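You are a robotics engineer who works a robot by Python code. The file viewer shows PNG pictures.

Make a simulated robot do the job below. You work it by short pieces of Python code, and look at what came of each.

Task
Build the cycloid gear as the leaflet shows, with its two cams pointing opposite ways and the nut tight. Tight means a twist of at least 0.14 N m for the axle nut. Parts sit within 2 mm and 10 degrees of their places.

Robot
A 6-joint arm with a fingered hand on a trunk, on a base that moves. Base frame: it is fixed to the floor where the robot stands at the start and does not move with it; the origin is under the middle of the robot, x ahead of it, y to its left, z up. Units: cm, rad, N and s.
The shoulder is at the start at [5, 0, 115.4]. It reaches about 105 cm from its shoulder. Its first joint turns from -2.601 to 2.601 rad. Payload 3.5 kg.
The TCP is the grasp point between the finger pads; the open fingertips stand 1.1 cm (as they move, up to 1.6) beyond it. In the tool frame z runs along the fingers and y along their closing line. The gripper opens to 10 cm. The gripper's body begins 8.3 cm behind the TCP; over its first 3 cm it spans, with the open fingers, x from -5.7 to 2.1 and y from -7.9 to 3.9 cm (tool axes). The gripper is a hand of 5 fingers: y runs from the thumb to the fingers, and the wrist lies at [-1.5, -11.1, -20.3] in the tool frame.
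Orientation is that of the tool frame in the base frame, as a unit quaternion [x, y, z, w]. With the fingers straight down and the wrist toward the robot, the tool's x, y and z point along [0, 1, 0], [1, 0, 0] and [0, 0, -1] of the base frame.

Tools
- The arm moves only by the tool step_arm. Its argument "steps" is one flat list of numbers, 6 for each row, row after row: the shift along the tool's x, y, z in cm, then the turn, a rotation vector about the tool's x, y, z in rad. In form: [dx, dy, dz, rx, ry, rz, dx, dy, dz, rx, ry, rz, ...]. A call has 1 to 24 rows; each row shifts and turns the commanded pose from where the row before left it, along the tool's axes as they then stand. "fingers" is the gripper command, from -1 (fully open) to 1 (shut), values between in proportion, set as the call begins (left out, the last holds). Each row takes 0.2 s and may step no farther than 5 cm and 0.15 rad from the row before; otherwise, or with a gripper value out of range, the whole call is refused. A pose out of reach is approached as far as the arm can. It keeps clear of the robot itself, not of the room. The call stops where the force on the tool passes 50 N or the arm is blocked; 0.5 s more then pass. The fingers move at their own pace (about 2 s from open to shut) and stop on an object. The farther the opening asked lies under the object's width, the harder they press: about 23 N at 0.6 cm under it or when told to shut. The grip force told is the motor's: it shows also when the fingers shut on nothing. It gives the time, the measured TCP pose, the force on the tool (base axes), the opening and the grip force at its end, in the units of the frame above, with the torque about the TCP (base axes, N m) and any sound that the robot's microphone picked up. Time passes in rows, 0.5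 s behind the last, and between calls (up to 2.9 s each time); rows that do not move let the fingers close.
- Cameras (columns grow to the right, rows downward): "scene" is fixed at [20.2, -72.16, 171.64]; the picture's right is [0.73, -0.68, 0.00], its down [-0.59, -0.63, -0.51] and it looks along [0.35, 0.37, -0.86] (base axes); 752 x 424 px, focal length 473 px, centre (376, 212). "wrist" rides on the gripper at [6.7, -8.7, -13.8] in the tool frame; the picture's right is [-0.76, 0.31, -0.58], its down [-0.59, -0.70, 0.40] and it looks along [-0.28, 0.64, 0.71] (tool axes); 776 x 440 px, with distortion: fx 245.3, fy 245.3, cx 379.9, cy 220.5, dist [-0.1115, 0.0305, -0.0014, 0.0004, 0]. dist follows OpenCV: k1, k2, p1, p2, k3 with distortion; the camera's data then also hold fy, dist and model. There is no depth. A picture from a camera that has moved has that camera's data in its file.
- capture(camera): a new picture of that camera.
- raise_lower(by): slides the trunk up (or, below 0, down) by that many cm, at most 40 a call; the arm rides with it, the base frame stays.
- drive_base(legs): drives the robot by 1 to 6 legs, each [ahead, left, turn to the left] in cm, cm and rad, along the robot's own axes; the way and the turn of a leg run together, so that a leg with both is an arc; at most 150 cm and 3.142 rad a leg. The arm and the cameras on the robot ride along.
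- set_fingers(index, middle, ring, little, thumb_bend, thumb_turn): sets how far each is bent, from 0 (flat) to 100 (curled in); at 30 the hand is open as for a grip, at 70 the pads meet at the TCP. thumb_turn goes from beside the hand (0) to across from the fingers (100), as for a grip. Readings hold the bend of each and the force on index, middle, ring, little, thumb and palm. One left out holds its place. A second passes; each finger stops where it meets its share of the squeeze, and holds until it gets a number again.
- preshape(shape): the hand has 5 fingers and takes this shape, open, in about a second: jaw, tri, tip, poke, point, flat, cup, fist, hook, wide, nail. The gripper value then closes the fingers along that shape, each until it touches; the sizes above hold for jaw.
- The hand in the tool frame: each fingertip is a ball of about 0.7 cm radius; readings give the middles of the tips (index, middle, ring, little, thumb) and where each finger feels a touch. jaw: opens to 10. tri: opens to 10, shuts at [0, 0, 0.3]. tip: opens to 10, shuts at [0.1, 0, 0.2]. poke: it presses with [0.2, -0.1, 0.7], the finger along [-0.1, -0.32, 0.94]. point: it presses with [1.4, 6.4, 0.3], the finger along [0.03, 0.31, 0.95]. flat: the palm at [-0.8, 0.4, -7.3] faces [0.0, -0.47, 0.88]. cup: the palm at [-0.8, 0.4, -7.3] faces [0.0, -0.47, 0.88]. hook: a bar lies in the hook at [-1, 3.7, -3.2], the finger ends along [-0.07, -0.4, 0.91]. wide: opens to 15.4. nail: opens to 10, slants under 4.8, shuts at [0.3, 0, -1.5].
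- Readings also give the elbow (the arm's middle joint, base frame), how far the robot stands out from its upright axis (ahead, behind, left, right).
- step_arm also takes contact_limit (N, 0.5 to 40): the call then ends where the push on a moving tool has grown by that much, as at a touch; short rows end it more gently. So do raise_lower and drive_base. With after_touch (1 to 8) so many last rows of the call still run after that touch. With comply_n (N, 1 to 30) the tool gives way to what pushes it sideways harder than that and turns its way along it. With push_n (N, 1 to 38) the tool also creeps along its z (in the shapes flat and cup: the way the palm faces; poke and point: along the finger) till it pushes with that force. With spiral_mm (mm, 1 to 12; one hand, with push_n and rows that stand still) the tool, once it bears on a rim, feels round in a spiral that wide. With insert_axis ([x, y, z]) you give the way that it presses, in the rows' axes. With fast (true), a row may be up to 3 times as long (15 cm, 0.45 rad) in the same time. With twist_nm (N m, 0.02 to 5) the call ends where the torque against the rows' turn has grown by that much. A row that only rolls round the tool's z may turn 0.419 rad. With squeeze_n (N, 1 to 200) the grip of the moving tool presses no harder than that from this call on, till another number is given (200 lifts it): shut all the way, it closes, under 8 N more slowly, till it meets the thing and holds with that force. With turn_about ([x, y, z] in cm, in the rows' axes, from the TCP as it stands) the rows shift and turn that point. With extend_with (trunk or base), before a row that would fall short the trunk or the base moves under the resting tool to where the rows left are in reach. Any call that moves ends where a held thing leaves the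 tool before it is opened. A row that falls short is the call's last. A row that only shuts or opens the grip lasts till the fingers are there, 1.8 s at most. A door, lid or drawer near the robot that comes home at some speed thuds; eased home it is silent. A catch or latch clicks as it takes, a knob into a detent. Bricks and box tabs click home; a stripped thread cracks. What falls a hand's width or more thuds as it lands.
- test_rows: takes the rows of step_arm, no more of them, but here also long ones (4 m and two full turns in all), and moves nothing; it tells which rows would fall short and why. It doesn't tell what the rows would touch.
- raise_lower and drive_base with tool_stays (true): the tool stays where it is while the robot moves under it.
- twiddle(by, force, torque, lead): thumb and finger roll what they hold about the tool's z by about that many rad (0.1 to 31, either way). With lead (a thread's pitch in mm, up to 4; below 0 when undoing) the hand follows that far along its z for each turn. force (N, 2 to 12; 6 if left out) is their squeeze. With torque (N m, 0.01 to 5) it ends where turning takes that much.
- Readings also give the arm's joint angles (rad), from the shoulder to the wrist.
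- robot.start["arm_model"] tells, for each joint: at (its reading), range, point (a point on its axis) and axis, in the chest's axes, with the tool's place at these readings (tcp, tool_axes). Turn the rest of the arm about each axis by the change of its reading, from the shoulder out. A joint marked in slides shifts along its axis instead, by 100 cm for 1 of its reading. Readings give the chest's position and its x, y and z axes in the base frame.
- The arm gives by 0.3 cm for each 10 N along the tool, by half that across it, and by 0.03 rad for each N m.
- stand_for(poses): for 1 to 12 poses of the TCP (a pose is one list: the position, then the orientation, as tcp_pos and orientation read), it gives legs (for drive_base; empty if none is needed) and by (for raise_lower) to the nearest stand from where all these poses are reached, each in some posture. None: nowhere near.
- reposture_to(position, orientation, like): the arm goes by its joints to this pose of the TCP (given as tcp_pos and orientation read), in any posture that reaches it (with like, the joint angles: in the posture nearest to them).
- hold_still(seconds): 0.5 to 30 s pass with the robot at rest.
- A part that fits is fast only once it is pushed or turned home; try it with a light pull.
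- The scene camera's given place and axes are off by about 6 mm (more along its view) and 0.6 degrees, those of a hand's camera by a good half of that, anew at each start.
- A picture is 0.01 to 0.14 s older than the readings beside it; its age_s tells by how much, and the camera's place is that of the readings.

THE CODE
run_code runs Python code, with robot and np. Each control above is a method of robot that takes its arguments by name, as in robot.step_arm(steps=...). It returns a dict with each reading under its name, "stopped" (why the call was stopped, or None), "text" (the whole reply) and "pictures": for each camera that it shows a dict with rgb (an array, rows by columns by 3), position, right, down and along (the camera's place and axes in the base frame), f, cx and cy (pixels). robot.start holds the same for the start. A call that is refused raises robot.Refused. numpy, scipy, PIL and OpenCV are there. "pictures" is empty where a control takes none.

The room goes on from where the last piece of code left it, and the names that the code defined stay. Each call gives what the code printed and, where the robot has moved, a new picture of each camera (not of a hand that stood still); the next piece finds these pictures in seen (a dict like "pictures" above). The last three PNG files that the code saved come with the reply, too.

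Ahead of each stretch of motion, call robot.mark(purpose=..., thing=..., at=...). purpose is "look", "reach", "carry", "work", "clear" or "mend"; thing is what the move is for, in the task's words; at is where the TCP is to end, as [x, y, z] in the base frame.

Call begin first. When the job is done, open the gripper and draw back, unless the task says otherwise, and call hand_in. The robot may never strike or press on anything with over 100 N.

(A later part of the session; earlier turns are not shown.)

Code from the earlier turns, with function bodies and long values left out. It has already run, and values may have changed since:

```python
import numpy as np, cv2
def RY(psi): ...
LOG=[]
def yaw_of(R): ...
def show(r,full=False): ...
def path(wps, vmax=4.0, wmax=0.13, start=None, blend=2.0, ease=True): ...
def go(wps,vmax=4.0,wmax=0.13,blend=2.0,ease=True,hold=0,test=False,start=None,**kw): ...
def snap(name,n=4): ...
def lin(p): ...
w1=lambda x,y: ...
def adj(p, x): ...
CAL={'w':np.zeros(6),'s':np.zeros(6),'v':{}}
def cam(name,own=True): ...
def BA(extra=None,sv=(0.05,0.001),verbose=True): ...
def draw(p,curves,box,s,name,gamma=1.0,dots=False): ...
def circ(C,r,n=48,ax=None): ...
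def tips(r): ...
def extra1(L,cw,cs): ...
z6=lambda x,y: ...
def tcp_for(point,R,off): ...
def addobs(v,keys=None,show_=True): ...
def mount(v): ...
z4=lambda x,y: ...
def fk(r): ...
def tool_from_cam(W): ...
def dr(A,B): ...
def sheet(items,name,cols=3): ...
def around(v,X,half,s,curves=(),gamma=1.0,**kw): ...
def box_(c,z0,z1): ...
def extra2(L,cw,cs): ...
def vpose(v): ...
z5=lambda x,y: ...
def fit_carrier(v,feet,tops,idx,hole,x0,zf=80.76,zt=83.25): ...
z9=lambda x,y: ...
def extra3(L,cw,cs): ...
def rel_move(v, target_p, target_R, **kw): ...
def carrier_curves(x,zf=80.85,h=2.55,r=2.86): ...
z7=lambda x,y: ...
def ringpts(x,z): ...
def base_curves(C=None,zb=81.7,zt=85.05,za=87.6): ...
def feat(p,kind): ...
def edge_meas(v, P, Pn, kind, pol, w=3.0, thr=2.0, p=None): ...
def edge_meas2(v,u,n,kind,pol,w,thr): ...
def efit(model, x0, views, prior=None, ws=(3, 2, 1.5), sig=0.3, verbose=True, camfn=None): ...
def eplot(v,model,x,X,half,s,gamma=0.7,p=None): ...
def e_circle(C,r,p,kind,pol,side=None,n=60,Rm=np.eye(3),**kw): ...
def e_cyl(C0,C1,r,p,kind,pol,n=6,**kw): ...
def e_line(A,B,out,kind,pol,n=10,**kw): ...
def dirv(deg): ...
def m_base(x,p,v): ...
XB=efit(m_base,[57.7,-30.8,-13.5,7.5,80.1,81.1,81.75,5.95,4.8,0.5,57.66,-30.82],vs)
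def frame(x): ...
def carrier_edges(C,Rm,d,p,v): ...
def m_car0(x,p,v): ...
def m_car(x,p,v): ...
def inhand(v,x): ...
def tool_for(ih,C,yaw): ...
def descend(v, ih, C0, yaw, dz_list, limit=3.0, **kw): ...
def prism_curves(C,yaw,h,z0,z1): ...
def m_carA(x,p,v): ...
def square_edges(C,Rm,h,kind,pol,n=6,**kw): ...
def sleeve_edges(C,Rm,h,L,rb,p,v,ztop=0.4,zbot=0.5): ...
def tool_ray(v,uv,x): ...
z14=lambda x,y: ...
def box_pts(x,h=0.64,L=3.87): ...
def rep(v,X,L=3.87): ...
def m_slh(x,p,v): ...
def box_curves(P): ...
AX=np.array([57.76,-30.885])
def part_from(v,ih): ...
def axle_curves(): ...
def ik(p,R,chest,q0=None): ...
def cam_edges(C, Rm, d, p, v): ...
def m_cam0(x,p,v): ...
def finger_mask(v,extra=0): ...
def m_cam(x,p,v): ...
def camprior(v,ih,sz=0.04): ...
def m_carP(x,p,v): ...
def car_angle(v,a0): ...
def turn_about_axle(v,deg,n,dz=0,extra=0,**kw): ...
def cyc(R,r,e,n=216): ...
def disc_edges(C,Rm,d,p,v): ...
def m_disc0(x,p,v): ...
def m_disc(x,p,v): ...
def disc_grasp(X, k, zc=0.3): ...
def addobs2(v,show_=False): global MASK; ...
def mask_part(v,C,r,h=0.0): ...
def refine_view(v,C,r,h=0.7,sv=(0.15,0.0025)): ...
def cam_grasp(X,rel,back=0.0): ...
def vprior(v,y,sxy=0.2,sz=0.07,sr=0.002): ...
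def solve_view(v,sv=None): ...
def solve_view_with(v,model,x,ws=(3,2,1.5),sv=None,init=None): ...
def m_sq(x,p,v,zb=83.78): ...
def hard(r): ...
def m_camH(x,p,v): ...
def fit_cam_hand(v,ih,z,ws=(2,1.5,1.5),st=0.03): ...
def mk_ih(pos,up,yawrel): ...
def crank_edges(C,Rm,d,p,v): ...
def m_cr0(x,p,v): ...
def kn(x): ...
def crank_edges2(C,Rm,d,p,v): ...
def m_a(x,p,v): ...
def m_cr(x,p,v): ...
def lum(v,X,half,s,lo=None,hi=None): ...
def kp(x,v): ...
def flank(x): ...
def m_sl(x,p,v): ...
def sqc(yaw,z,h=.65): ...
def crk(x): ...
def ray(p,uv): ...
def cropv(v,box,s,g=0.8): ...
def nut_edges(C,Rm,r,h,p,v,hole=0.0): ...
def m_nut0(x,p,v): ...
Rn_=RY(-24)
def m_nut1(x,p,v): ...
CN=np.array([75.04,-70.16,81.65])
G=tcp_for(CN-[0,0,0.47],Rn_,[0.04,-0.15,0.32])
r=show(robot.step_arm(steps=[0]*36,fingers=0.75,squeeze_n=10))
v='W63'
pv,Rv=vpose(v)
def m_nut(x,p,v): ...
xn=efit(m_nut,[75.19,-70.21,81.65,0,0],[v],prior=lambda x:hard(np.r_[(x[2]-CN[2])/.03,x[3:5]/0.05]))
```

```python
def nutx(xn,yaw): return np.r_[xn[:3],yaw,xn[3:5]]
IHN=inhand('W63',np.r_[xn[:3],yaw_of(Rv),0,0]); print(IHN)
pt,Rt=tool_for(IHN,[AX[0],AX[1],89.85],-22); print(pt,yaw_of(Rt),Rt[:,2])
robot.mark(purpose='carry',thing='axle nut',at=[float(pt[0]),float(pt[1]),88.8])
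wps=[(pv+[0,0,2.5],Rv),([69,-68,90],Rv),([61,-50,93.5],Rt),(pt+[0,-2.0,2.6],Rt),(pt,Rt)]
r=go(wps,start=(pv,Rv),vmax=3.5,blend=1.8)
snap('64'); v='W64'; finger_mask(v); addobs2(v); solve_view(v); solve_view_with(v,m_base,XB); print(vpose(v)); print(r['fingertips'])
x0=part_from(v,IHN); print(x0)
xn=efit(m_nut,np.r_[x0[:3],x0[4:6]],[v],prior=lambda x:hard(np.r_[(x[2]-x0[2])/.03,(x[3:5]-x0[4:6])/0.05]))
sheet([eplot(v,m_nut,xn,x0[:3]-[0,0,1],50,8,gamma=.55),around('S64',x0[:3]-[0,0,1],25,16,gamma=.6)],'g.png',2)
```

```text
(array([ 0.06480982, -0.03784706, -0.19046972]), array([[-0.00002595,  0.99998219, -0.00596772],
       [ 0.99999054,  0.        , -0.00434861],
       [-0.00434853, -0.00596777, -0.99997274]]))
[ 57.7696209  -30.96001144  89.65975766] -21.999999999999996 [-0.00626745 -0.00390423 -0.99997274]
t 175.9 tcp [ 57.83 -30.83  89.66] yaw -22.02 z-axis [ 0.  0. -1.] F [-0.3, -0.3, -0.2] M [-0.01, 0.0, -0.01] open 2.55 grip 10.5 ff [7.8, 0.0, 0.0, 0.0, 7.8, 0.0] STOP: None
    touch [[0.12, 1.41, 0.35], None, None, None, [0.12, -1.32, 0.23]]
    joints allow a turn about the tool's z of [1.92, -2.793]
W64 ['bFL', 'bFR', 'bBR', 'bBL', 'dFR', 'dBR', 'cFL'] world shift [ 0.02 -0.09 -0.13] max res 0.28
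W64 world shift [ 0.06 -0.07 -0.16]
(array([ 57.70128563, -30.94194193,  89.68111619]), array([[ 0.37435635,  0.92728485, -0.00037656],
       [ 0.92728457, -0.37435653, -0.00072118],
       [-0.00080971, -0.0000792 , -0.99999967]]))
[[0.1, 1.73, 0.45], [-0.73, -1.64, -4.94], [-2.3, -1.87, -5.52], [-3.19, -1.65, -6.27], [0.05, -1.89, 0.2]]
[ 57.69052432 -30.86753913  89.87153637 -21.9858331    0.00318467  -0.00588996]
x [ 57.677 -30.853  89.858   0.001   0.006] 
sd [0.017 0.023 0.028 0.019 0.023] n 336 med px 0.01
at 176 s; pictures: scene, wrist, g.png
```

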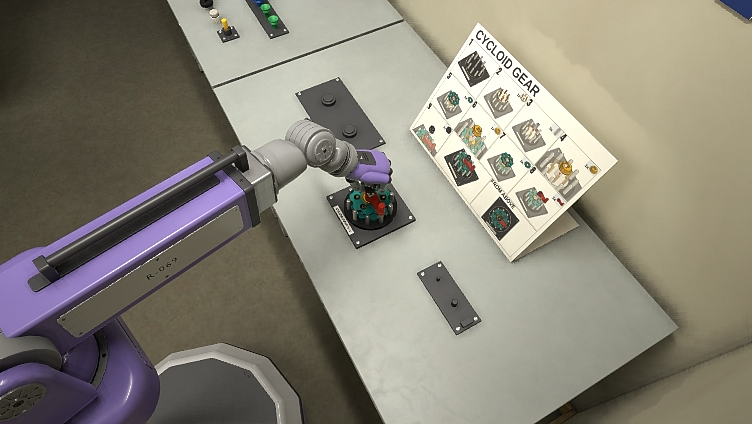

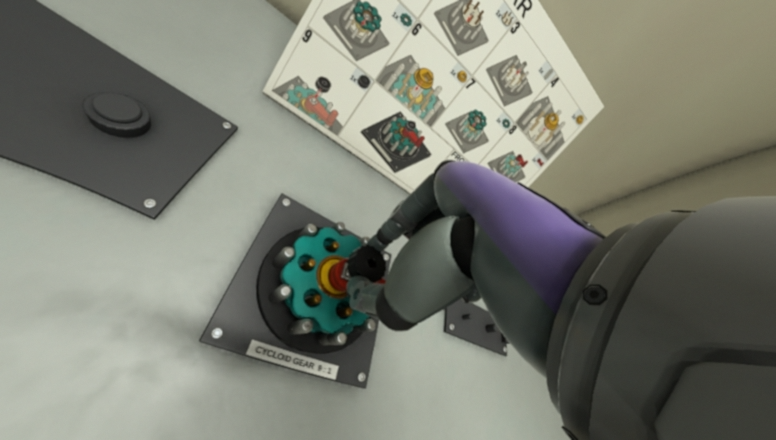

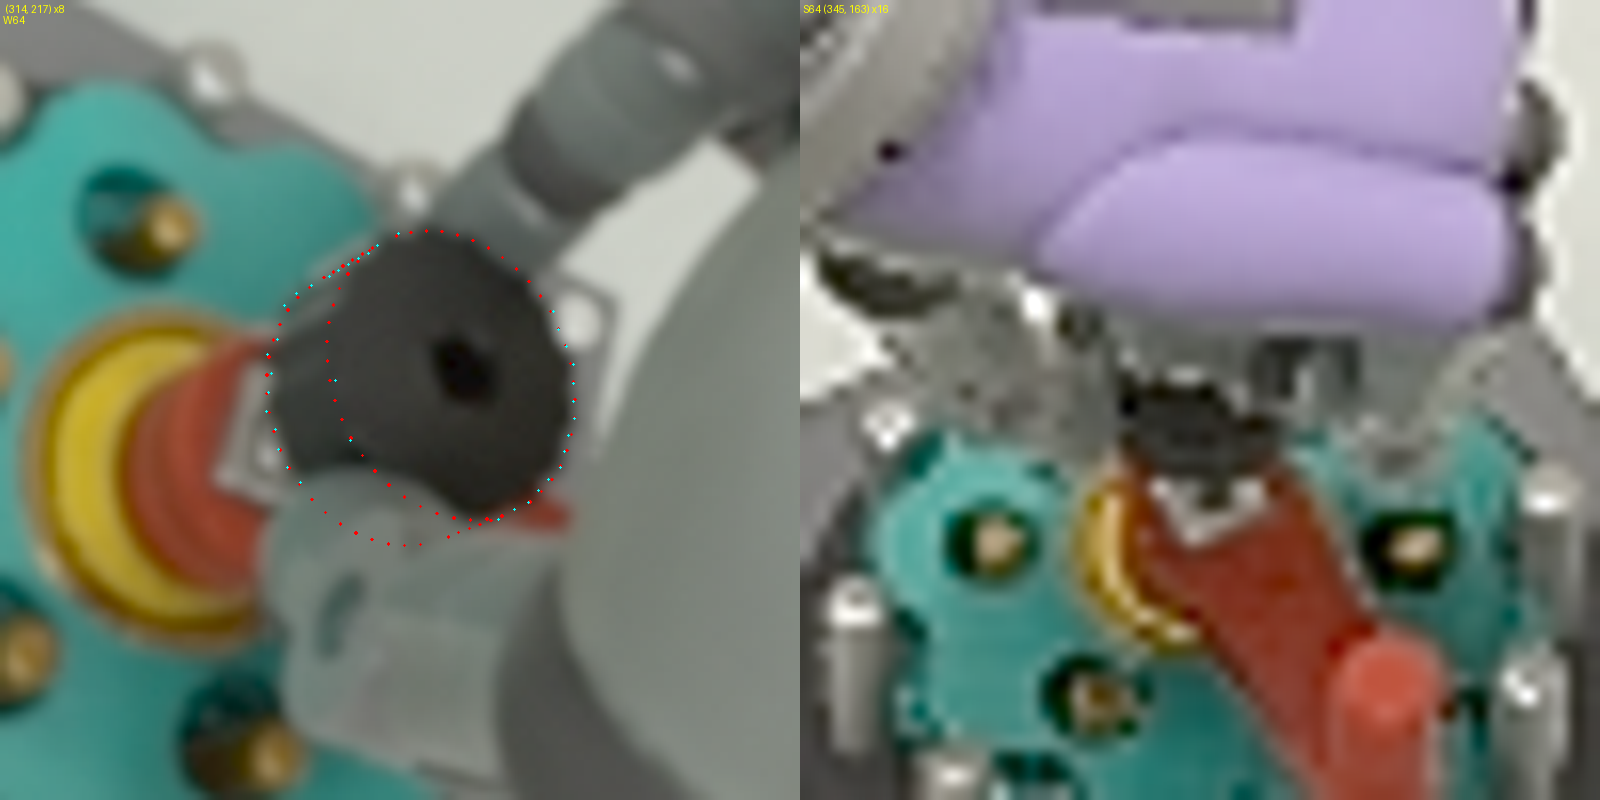

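```python
IHN=inhand('W64',np.r_[57.683,-30.86,89.865,-22,0.002,0.0])
r=descend('W64',IHN,[57.77,-30.89,89.8],-22,[0,0.2,0.2,0.12,0.1,0.1,0.1,0.1,0.1,0.1,0.1,0.1,0.1,0.1],limit=2.5)
snap('65'); v='W65'; finger_mask(v); addobs2(v); solve_view(v); solve_view_with(v,m_base,XB); print(vpose(v)); print(r['fingertips'])
x0=part_from(v,IHN); print(x0)
xn=efit(m_nut,np.r_[x0[:3],x0[4:6]],[v],prior=lambda x:hard(np.r_[(x[2]-x0[2])/.03,(x[3:5]-x0[4:6])/0.05]))
sheet([eplot(v,m_nut,xn,x0[:3]-[0,0,1],50,8,gamma=.55),around('S65',x0[:3]-[0,0,1],25,16,gamma=.6)],'g.png',2)
```

```text
t 178.3 tcp [ 57.95 -30.86  88.87] yaw -22.02 z-axis [ 0.0011 -0.0017 -1.    ] F [0.6, 0.2, -1.1] M [-0.04, -0.01, 0.02] open 2.55 grip 10.2 ff [8.2, 0.0, 0.1, 0.1, 7.7, 0.0] STOP: stopped in row 10: the force on the tool changed by as much as was asked; the commanded pose now lies on the row's line, as far along as the tool got
    touch [[0.14, 1.4, 0.41], None, None, None, [0.11, -1.27, 0.28]]
    joints allow a turn about the tool's z of [1.92, -2.793]
    stopped in row 10 the force on the tool changed by as much as was asked; the commanded pose now lies on the row's line, as far along as the tool got
W65 ['bFL', 'bFR', 'bBR', 'bBL', 'dFR', 'dBR', 'cFL'] world shift [ 0.06  0.03 -0.05] max res 0.26
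W65 world shift [ 0.09  0.05 -0.08]
(array([ 57.7507992 , -30.98451116,  88.72882806]), array([[ 0.37419657,  0.92734925,  0.00054756],
       [ 0.92734839, -0.37419522, -0.00170219],
       [-0.00137363,  0.00114473, -0.9999984 ]]))
[[0.1, 1.73, 0.45], [-0.73, -1.64, -4.94], [-2.3, -1.87, -5.52], [-3.19, -1.65, -6.27], [0.05, -1.89, 0.2]]
[ 57.7323295  -30.90239207  88.91261442 -21.99003025   0.00101906  -0.00092365]
x [ 57.757 -30.871  88.896  -0.027   0.013] 
sd [0.02  0.025 0.029 0.019 0.025] n 331 med px 0.02
at 178 s; pictures: scene, wrist, g.png
```

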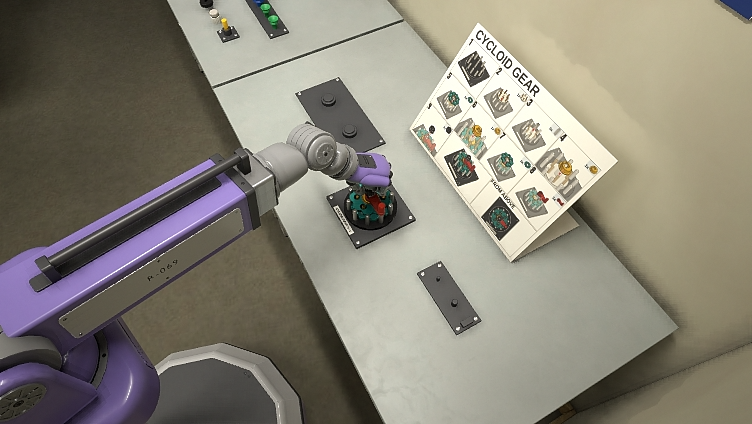

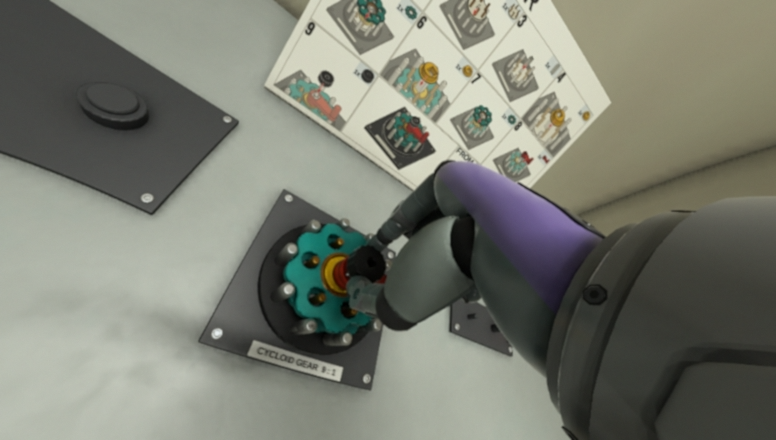

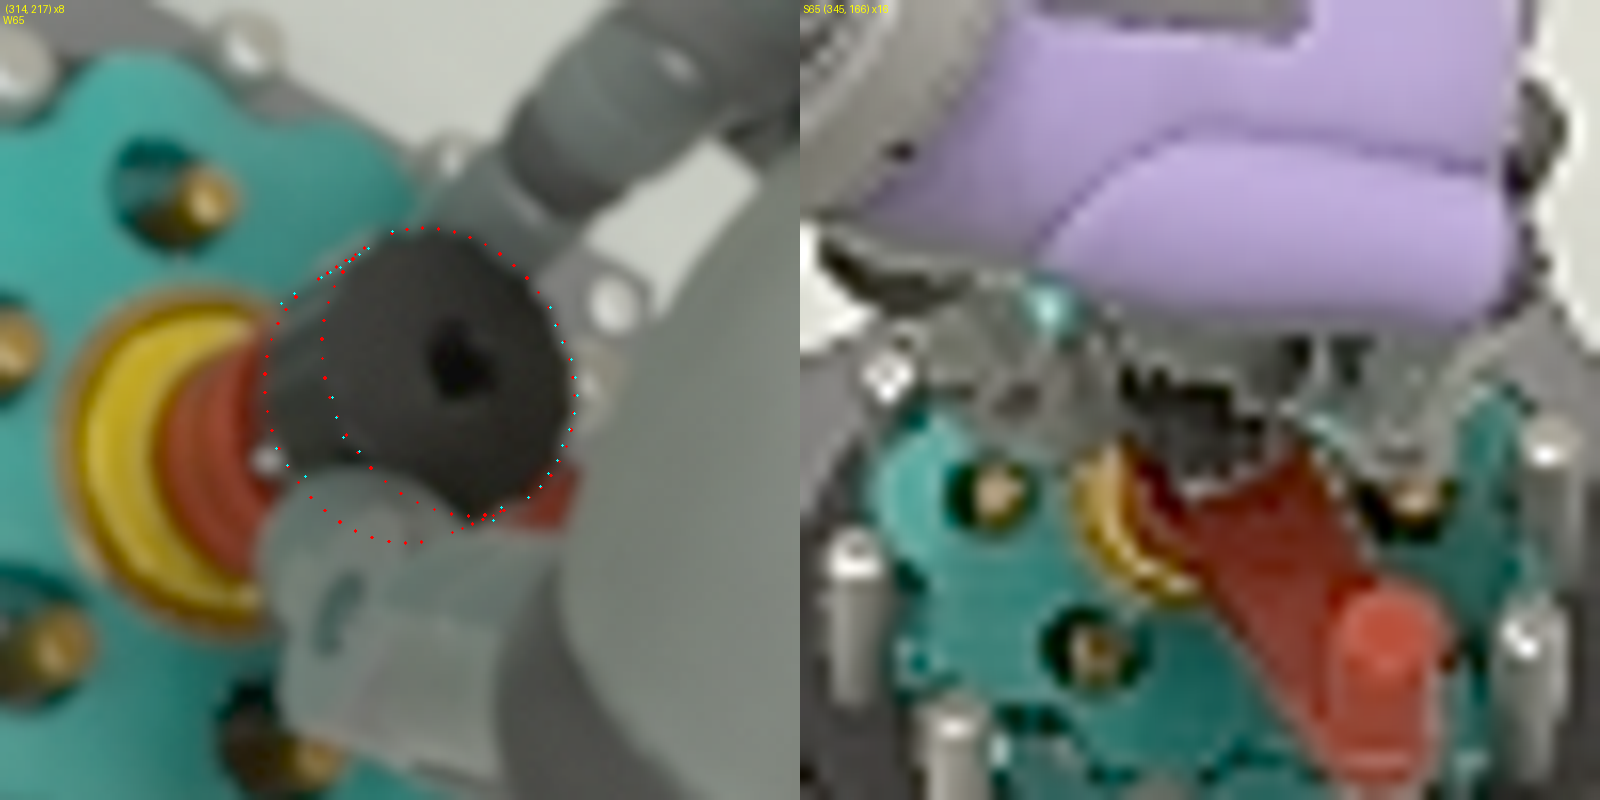

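```python
robot.mark(purpose='work',thing='axle nut',at=[57.76,-30.95,88.1])
off=[float(IHN[0][0]),float(IHN[0][1]),0.]
r=show(robot.step_arm(steps=[0]*6+[0,0,0,0,0,0.1]*6,push_n=2.5,twist_nm=0.08,turn_about=off),True)
snap('66'); v='W66'; finger_mask(v); addobs2(v); solve_view(v); solve_view_with(v,m_base,XB); print(vpose(v))
x0=part_from(v,IHN); print(x0)
xn=efit(m_nut,np.r_[x0[:3],x0[4:6]],[v],prior=lambda x:hard(np.r_[(x[:2]-[57.77,-30.88])/.03,(x[3:5]-x0[4:6])/0.05]))
sheet([eplot(v,m_nut,xn,x0[:3]-[0,0,1],50,8,gamma=.55),around('S66',x0[:3]-[0,0,1],25,16,gamma=.6)],'g.png',2)
```

```text
time_s: 180.1
tcp_pos: [57.99, -30.91, 88.74]
orientation: [0.956, 0.292, 0.001, 0.0]
wrist_force: [1.0, 0.9, 2.7]
moment: [0.0, 0.01, -0.01]
opening: 2.61
finger_force: 9.7
shape: tip
bend: [60.0, 100.0, 100.0, 100.0, 60.0, 100.0]
finger forces: [8.2, 0.0, 0.1, 0.1, 8.3, 0.0]
fingertips: [[0.1, 1.73, 0.45], [-0.73, -1.64, -4.94], [-2.3, -1.87, -5.52], [-3.19, -1.65, -6.27], [0.05, -1.89, 0.2]]
touch: [[0.12, 1.41, 0.31], -, -, -, [0.1, -1.36, 0.17]]
joint angles: [-0.14, 1.452, 0.0, 0.061, -0.621, -1.206, 1.274]
elbow: [40.55, -24.15, 110.38]
joints allow a turn about the tool's z of: [1.396, -3.316]
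trunk travel left (down, up): [-64.9, 6.1]
robot x, y, heading: [-8.01, -30.04, -0.0]
stands out: [69.7, 33.3, 31.0, 31.0]
chest position: [-7.77, -29.83, 115.35]
chest axes: [[1.0, 0.0, -0.0007], [0.0, 1.0, -0.0009], [0.0007, 0.0009, 1.0]]
W66 ['bFL', 'bBR', 'bBL', 'dFR', 'dBR'] world shift [-0.12  0.01  0.01] max res 0.23
W66 world shift [-0.1  -0.04 -0.  ]
(array([ 57.67757621, -31.01196212,  88.65194922]), array([[ 0.8286678 ,  0.55973568,  0.00237542],
       [ 0.5597407 , -0.82866143, -0.00325248],
       [ 0.0001479 ,  0.00402485, -0.99999189]]))
[ 57.70763927 -30.93326533  88.83570213 -55.97754206  -0.00120637  -0.00420848]
x [ 57.761 -30.886  88.877  -0.011   0.051] 
sd [0.012 0.029 0.051 0.038 0.017] n 421 med px 0.01
at 180 s; pictures: scene, wrist, g.png
```

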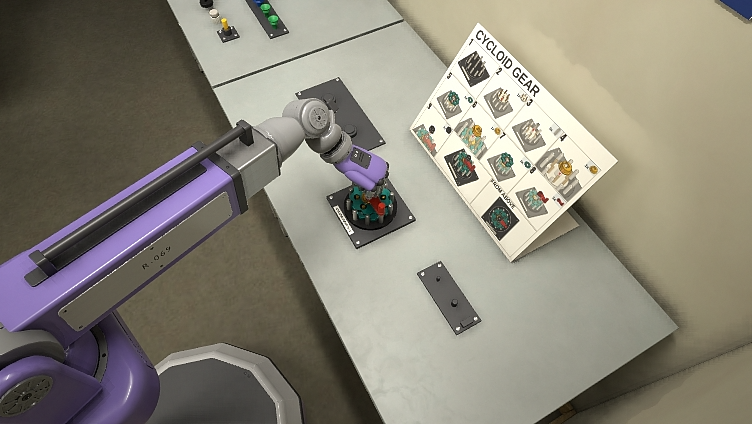

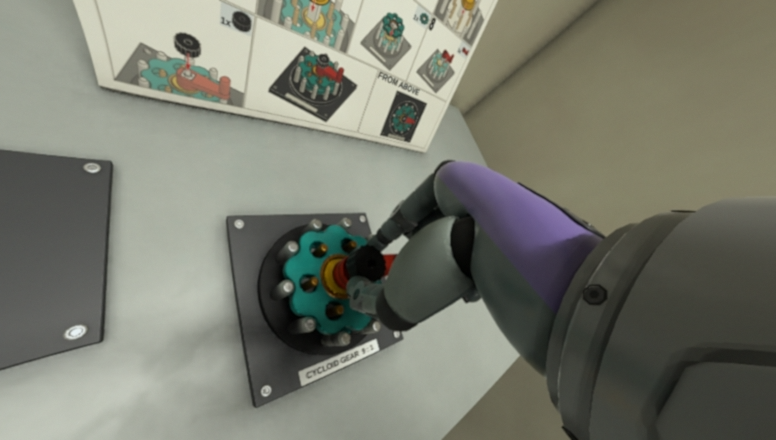

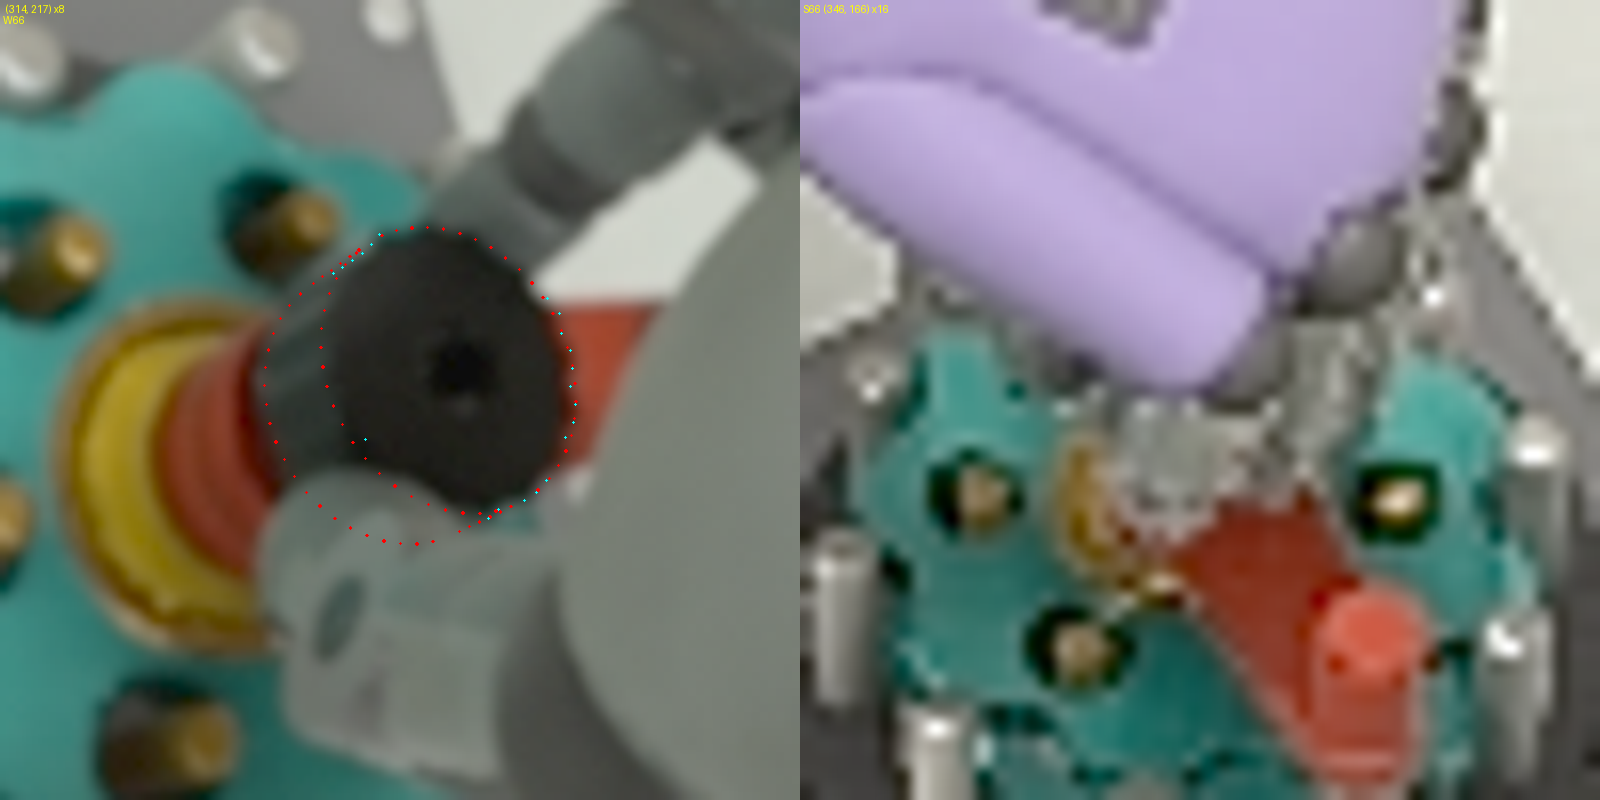

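```python
r=robot.twiddle(by=3.14,force=6,torque=0.17,lead=1.25); LOG.append(r) if LOG[-1] is not r else None; print(r['text'])
snap('67'); v='W67'; finger_mask(v); addobs2(v); solve_view(v); solve_view_with(v,m_base,XB); print(vpose(v), yaw_of(vpose(v)[1]))
xn=efit(m_nut,[57.76,-30.885,88.8,0,0],[v],prior=lambda x:hard(np.r_[(x[:2]-[57.77,-30.88])/.03,(x[3:5])/0.03]))
sheet([eplot(v,m_nut,xn,x0[:3]-[0,0,1],50,8,gamma=.55),around('S67',x0[:3]-[0,0,1],25,16,gamma=.6)],'g.png',2)
```

```text
time_s: 190.9
tcp_pos: [57.82, -31.0, 88.51]
orientation: [0.956, 0.292, 0.0, 0.001]
wrist_force: [0.8, 0.1, 0.2]
moment: [0.0, 0.01, 0.01]
opening: 3.4
finger_force: 0.0
shape: tip
bend: [58.0, 94.0, 96.0, 99.0, 59.0, 100.0]
finger forces: [0.0, 0.1, 0.1, 0.1, 0.1, 0.0]
fingertips: [[0.78, 2.22, 0.45], [-0.85, -1.46, -3.68], [-2.25, -1.66, -4.47], [-3.34, -1.63, -5.45], [-0.57, -2.2, 0.34]]
joint angles: [-0.14, 1.45, 0.0, 0.061, -0.621, -1.204, 1.272]
elbow: [40.52, -24.06, 110.18]
trunk travel left (down, up): [-64.9, 6.1]
robot x, y, heading: [-8.01, -30.04, -0.0]
stands out: [69.7, 33.3, 31.0, 31.0]
chest position: [-7.77, -29.85, 115.35]
chest axes: [[1.0, 0.0001, -0.0007], [-0.0001, 1.0, -0.0008], [0.0007, 0.0008, 1.0]]
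fingers rolled: 3.089
strokes: 5
W67 ['bFL', 'bBR', 'bBL', 'dFR', 'dBR'] world shift [-0.07 -0.04 -0.02] max res 0.27
W67 world shift [-0.06 -0.09 -0.04]
(array([ 57.63927466, -31.04933645,  88.50658801]), array([[ 0.82884777,  0.55947419, -0.00008403],
       [ 0.55947262, -0.82884578, -0.00225048],
       [-0.00132874,  0.00181829, -0.99999746]])) -55.980493993713246
x [ 57.719 -30.9    88.785  -0.018  -0.053] 
sd [0.011 0.029 0.047 0.028 0.016] n 432 med px 0.05
at 191 s; pictures: scene, wrist, g.png
```

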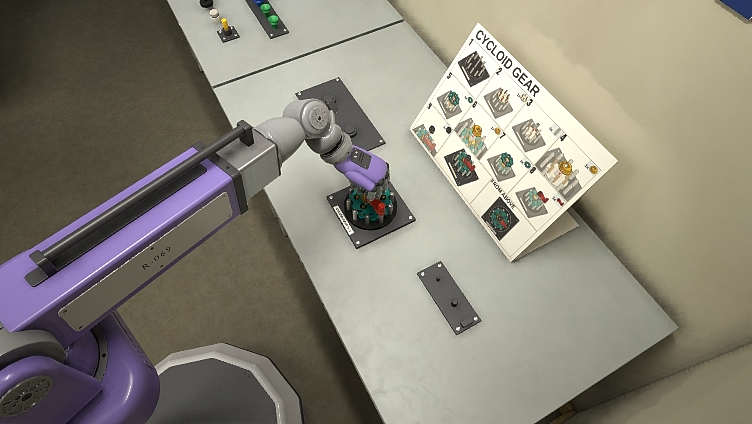

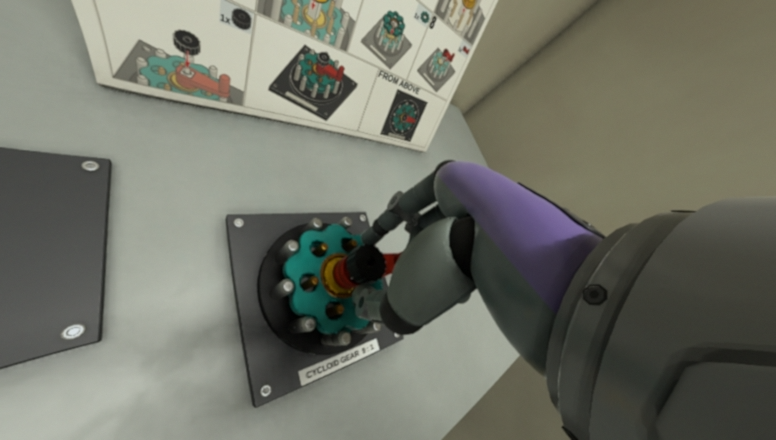

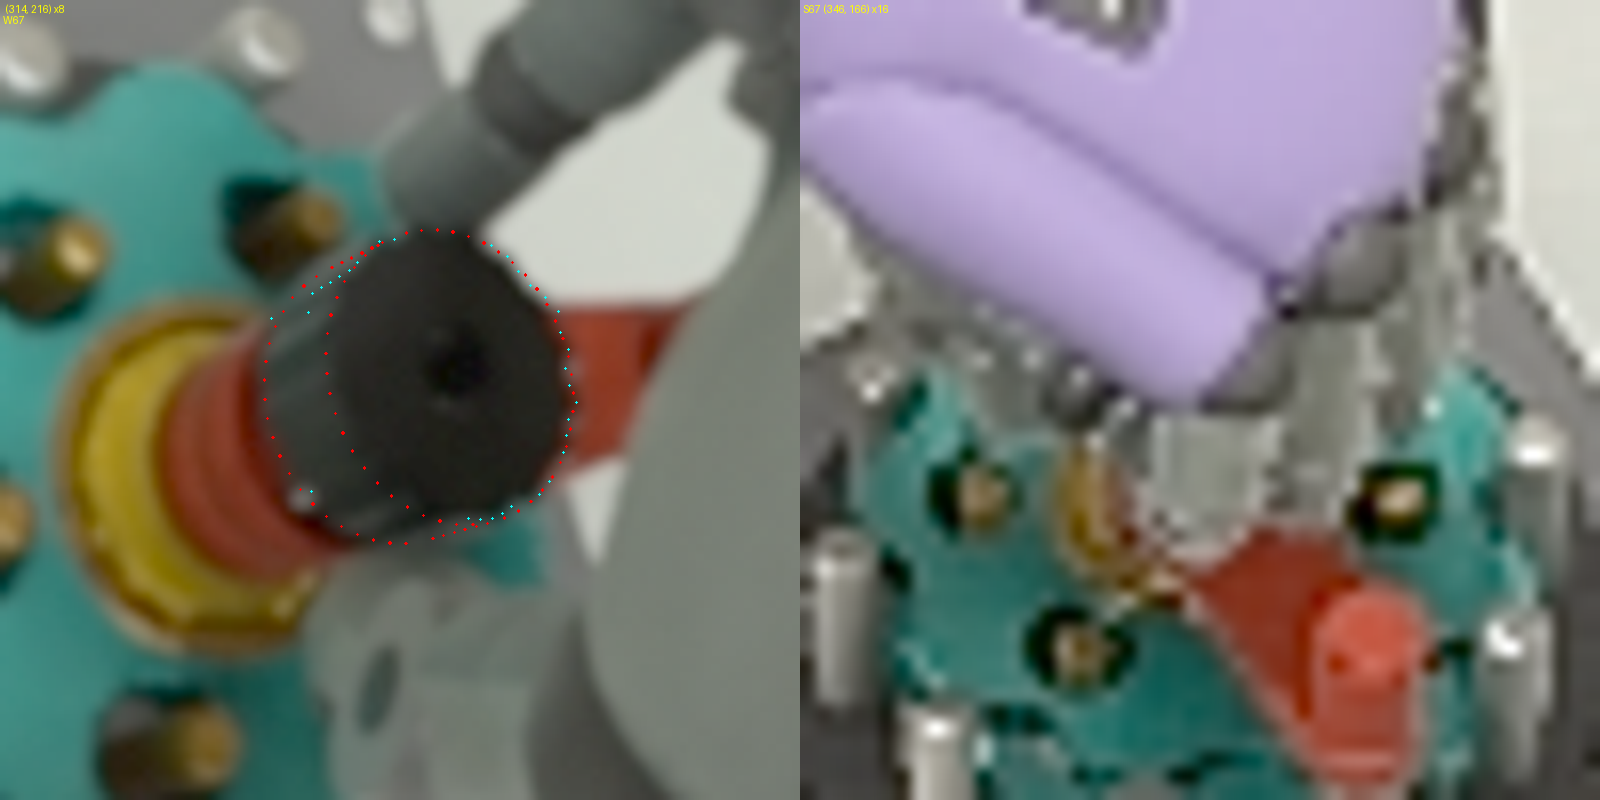

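```python
r=robot.twiddle(by=12.5,force=6,torque=0.18,lead=1.25); LOG.append(r) if LOG[-1] is not r else None; print(r['text'])
snap('68'); v='W68'; finger_mask(v); addobs2(v); solve_view(v); solve_view_with(v,m_base,XB); print(vpose(v)[0], yaw_of(vpose(v)[1]))
xn=efit(m_nut,[57.76,-30.885,88.5,0,0],[v],prior=lambda x:hard(np.r_[(x[:2]-[57.77,-30.88])/.03,(x[3:5])/0.03]))
sheet([eplot(v,m_nut,xn,x0[:3]-[0,0,1],50,8,gamma=.55),around('S68',x0[:3]-[0,0,1],25,16,gamma=.6)],'g.png',2)
```

```text
time_s: 233.2
tcp_pos: [57.78, -30.8, 88.24]
orientation: [0.956, 0.292, 0.0, 0.001]
wrist_force: [-0.2, -0.5, -0.6]
mean force: [-0.77, 0.81, 0.17]
moment: [-0.01, -0.02, -0.01]
opening: 2.92
finger_force: 0.0
shape: tip
bend: [58.0, 94.0, 95.0, 99.0, 64.0, 100.0]
finger forces: [0.0, 0.0, 0.0, 0.0, 0.0, 0.0]
fingertips: [[0.86, 2.22, 0.36], [-0.86, -1.26, -3.73], [-2.39, -1.86, -4.25], [-3.16, -1.75, -5.3], [-0.76, -2.14, 0.44]]
joint angles: [-0.14, 1.445, 0.0, 0.061, -0.621, -1.201, 1.276]
elbow: [40.64, -23.57, 109.89]
trunk travel left (down, up): [-64.9, 6.1]
robot x, y, heading: [-8.01, -30.03, -0.0]
stands out: [69.7, 33.3, 31.0, 31.0]
chest position: [-7.77, -29.84, 115.35]
chest axes: [[1.0, 0.0001, -0.0007], [-0.0001, 1.0, -0.0008], [0.0007, 0.0008, 1.0]]
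fingers rolled: 12.497
strokes: 20
W68 ['bFL', 'bBR', 'bBL', 'dFR', 'dBR'] world shift [0.01 0.04 0.  ] max res 0.20
W68 world shift [ 0.03 -0.02 -0.02]
[ 57.59437595 -31.03685327  88.27234203] -55.96604888155021
x [ 57.747 -30.888  88.491  -0.043   0.044] 
sd [0.01  0.028 0.045 0.027 0.016] n 435 med px 0.04
at 233 s; pictures: scene, wrist, g.png
```

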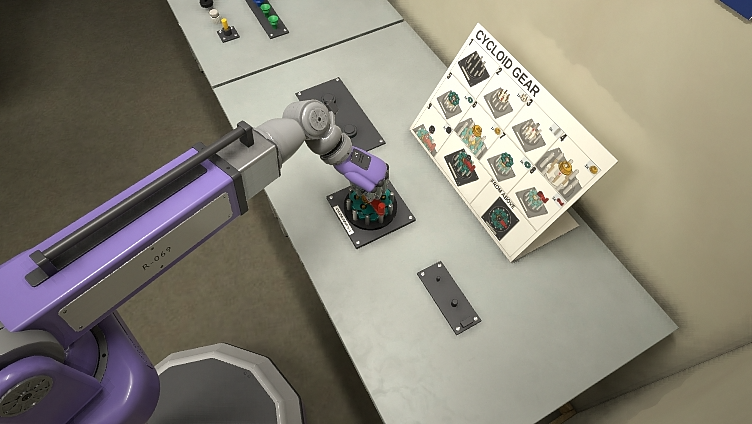

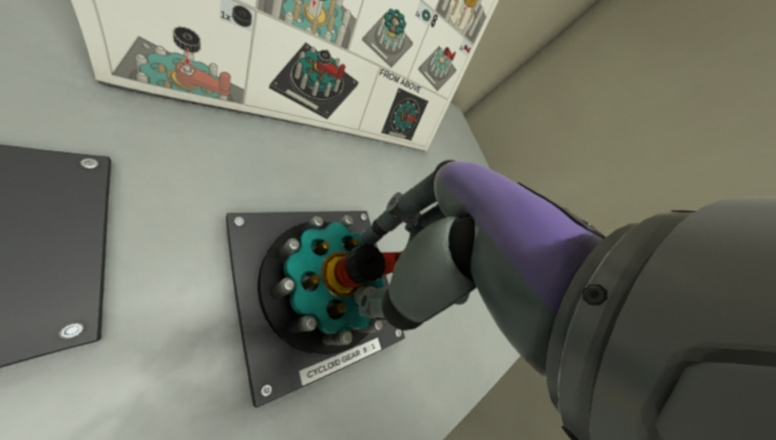

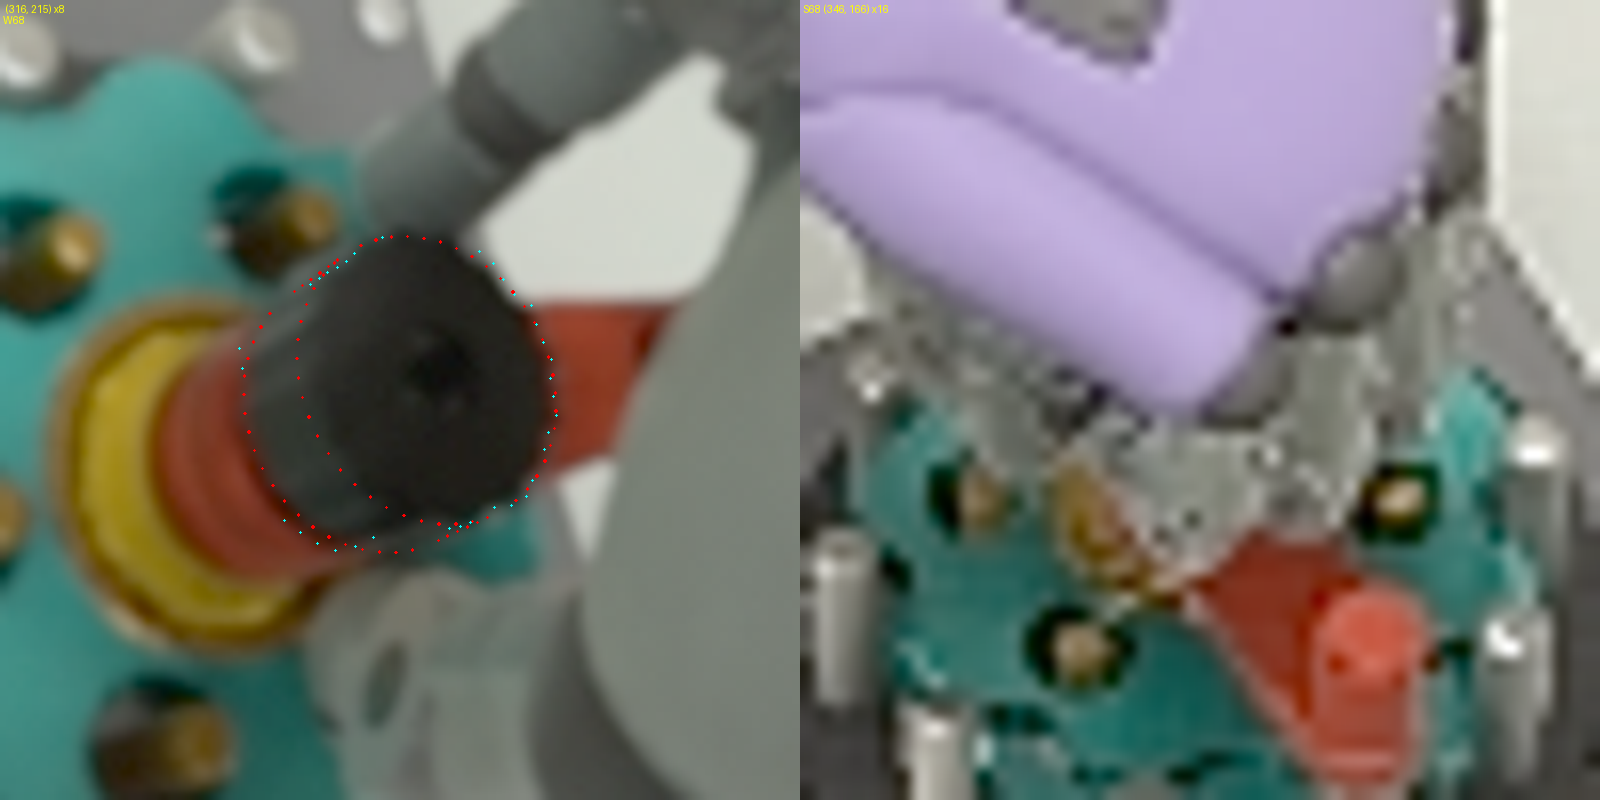

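```python
r=robot.twiddle(by=16,force=7,torque=0.18,lead=1.25); LOG.append(r) if LOG[-1] is not r else None; print(r['text'])
snap('69'); v='W69'; finger_mask(v); addobs2(v); solve_view(v); solve_view_with(v,m_base,XB); print(vpose(v)[0], yaw_of(vpose(v)[1]))
xn=efit(m_nut,[57.76,-30.885,88.3,0,0],[v],prior=lambda x:hard(np.r_[(x[:2]-[57.77,-30.88])/.03,(x[3:5])/0.03]))
sheet([eplot(v,m_nut,xn,x0[:3]-[0,0,1],50,8,gamma=.55),around('S69',x0[:3]-[0,0,1],25,16,gamma=.6)],'g.png',2)
```

```text
time_s: 311.3
tcp_pos: [57.45, -29.88, 87.98]
orientation: [0.932, -0.363, 0.002, 0.004]
wrist_force: [-0.7, -1.4, -0.7]
mean force: [-0.29, 1.34, -0.03]
moment: [0.0, 0.01, -0.05]
opening: 3.06
finger_force: 0.1
shape: tip
bend: [54.0, 92.0, 94.0, 96.0, 55.0, 100.0]
finger forces: [0.0, 0.0, 0.1, 0.0, 0.2, 0.0]
fingertips: [[0.04, 2.46, 0.34], [-0.8, -1.21, -3.44], [-2.46, -1.75, -4.07], [-3.29, -1.63, -4.96], [0.03, -2.45, 0.29]]
joint angles: [-0.14, 1.466, 0.0, 0.197, -0.433, -1.96, 2.391]
elbow: [54.1, -22.02, 109.32]
trunk travel left (down, up): [-64.9, 6.1]
robot x, y, heading: [-8.01, -30.03, -0.0]
stands out: [79.1, 33.3, 31.0, 31.0]
chest position: [-7.74, -29.84, 115.35]
chest axes: [[1.0, 0.0001, -0.0009], [-0.0001, 1.0, -0.0008], [0.0009, 0.0008, 1.0]]
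fingers rolled: 8.43
strokes: 11
W69 ['bFR', 'bBR', 'bBL', 'cFL', 'cBL'] world shift [-0.09 -0.19 -0.03] max res 0.27
W69 world shift [ 0.18 -0.02 -0.36]
[ 57.18936912 -29.98891507  87.89997219] -132.53190434360297
x [ 57.743 -30.869  88.35    0.003   0.026] 
sd [0.026 0.015 0.038 0.02  0.026] n 435 med px 0.03
at 311 s; pictures: scene, wrist, g.png
```

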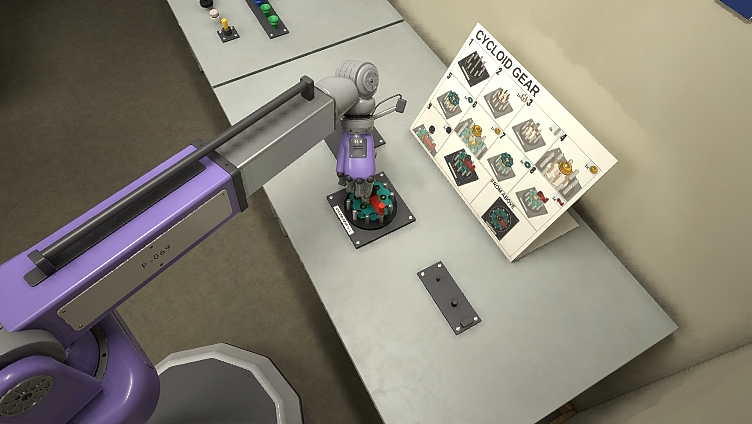

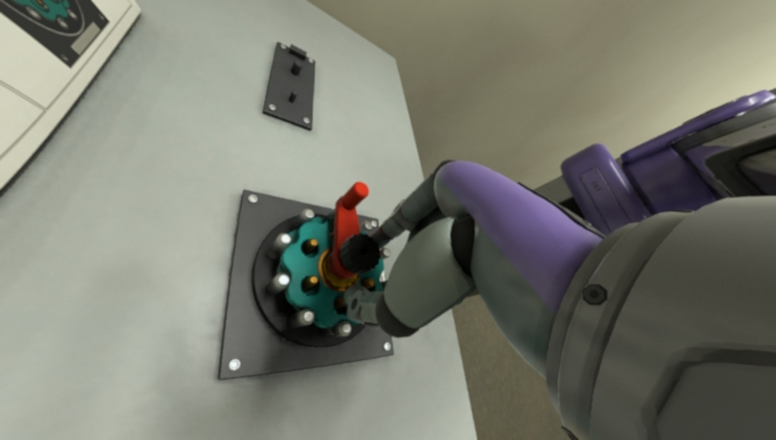

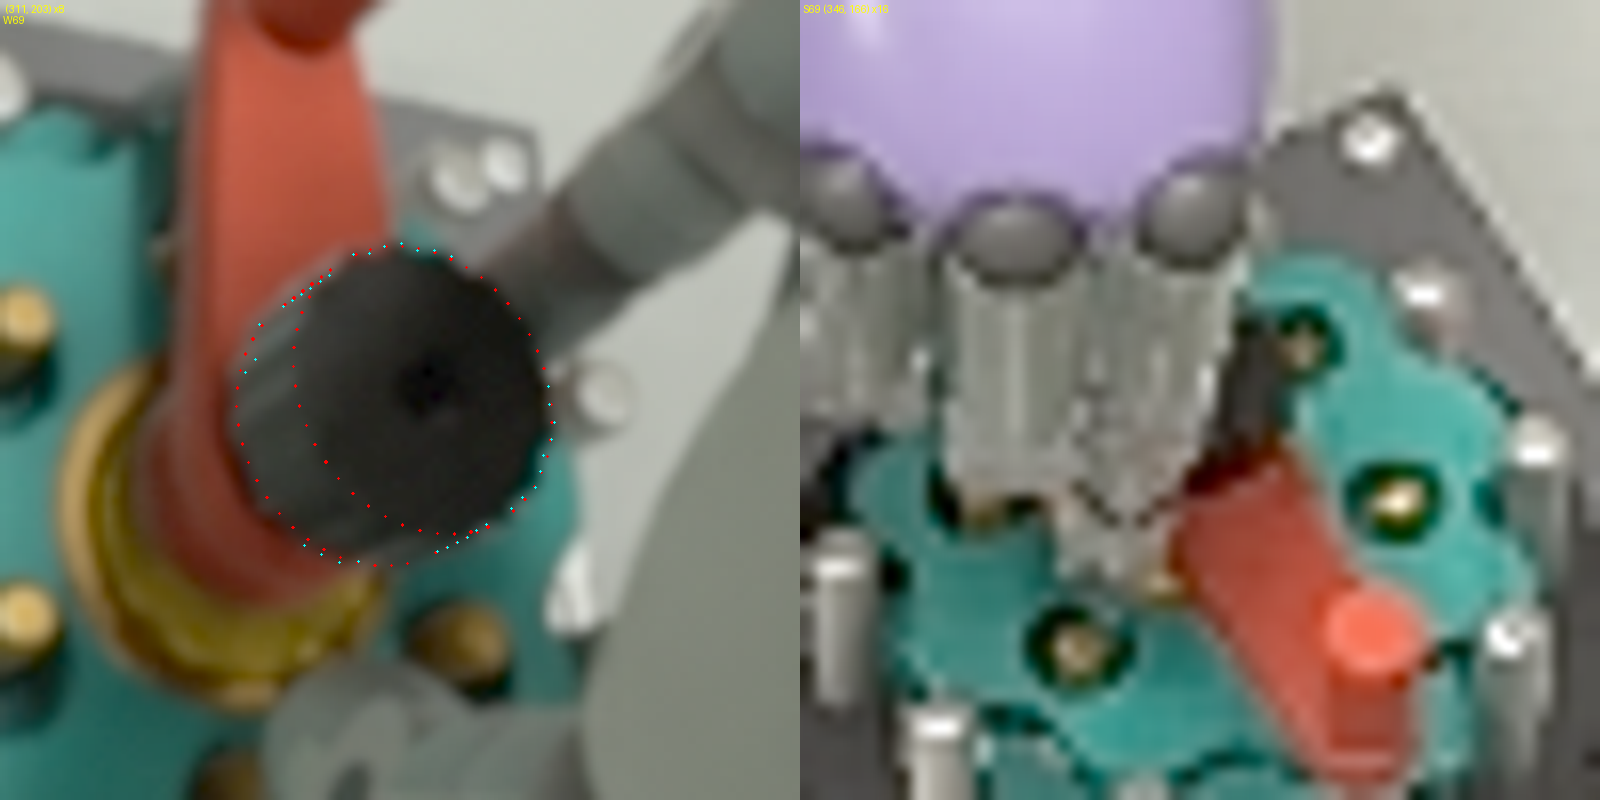

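```python
for k,val in r.items():
    if k not in('pictures','text'): print(k,':',val)
print(repr(r['text']))
print([ (k,val) for k,val in LOG[-2].items() if k in('stopped',)])
```

```text
stopped : None
time_s : 311.3
tcp_pos : [57.45, -29.88, 87.98]
orientation : [0.932, -0.363, 0.002, 0.004]
wrist_force : [-0.7, -1.4, -0.7]
mean force : [-0.29, 1.34, -0.03]
moment : [0.0, 0.01, -0.05]
opening : 3.06
finger_force : 0.1
shape : tip
bend : [54.0, 92.0, 94.0, 96.0, 55.0, 100.0]
finger forces : [0.0, 0.0, 0.1, 0.0, 0.2, 0.0]
fingertips : [[0.04, 2.46, 0.34], [-0.8, -1.21, -3.44], [-2.46, -1.75, -4.07], [-3.29, -1.63, -4.96], [0.03, -2.45, 0.29]]
joint angles : [-0.14, 1.466, 0.0, 0.197, -0.433, -1.96, 2.391]
elbow : [54.1, -22.02, 109.32]
trunk travel left (down, up) : [-64.9, 6.1]
robot x, y, heading : [-8.01, -30.03, -0.0]
stands out : [79.1, 33.3, 31.0, 31.0]
chest position : [-7.74, -29.84, 115.35]
chest axes : [[1.0, 0.0001, -0.0009], [-0.0001, 1.0, -0.0008], [0.0009, 0.0008, 1.0]]
fingers rolled : 8.43
strokes : 11
'time_s: 311.3\ntcp_pos: [57.45, -29.88, 87.98]\norientation: [0.932, -0.363, 0.002, 0.004]\nwrist_force: [-0.7, -1.4, -0.7]\nmean force: [-0.29, 1.34, -0.03]\nmoment: [0.0, 0.01, -0.05]\nopening: 3.06\nfinger_force: 0.1\nshape: tip\nbend: [54.0, 92.0, 94.0, 96.0, 55.0, 100.0]\nfinger forces: [0.0, 0.0, 0.1, 0.0, 0.2, 0.0]\nfingertips: [[0.04, 2.46, 0.34], [-0.8, -1.21, -3.44], [-2.46, -1.75, -4.07], [-3.29, -1.63, -4.96], [0.03, -2.45, 0.29]]\njoint angles: [-0.14, 1.466, 0.0, 0.197, -0.433, -1.96, 2.391]\nelbow: [54.1, -22.02, 109.32]\ntrunk travel left (down, up): [-64.9, 6.1]\nrobot x, y, heading: [-8.01, -30.03, -0.0]\nstands out: [79.1, 33.3, 31.0, 31.0]\nchest position: [-7.74, -29.84, 115.35]\nchest axes: [[1.0, 0.0001, -0.0009], [-0.0001, 1.0, -0.0008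], [0.0009, 0.0008, 1.0]]\nfingers rolled: 8.43\nstrokes: 11'
[('stopped', None)]
at 311 s; pictures: none, as the robot has not moved
```

```python
solve_view('W69'); pv,Rv=vpose('W69'); print(pv)
Rn_=RY(-15); CN=np.array([57.765,-30.885,88.33]); G=tcp_for(CN-[0,0,0.5],Rn_,[0.06,-0.05,0.32]); print(G)
robot.mark(purpose='reach',thing='axle nut',at=[float(x) for x in G])
wps=[(pv+[0.1,-0.2,1.2],RY(-130)),(G+[0,0,1.9],RY(-110)),(G+[0,0,1.9],RY(-45)),(G+[0,0,1.2],Rn_)]
go(wps,start=(pv,Rv),vmax=0.9,wmax=0.145,blend=0.4,test=True)
ps=path(wps,0.9,0.145,(pv,Rv),0.4); print(len(ps)); print([(round(float(p[2]),2),round(yaw_of(R))) for p,R in ps])
```

```text
W69 ['bFR', 'bBR', 'bBL', 'cFL', 'cBL'] world shift [-0.09 -0.19 -0.03] max res 0.27
[ 57.14197025 -30.0293477   88.03317556]
[ 57.79776715 -30.9558965   88.15      ]
18 every row is in reach
fingertips at the last pose, as now bent (base frame): [[60.4, -31.4, 88.9], [56.6, -31.4, 92.7], [55.8, -32.7, 93.4], [55.6, -33.6, 94.3], [55.6, -30.1, 89.0]]
18
[(88.41, -132), (89.17, -130), (89.55, -122), (89.87, -114), (90.05, -107), (90.05, -99), (90.05, -91), (90.05, -84), (90.05, -76), (90.05, -68), (90.05, -60), (90.05, -53), (90.03, -45), (89.86, -37), (89.69, -29), (89.51, -22), (89.39, -17), (89.35, -15)]
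at 311 s; pictures: scene, wrist
```

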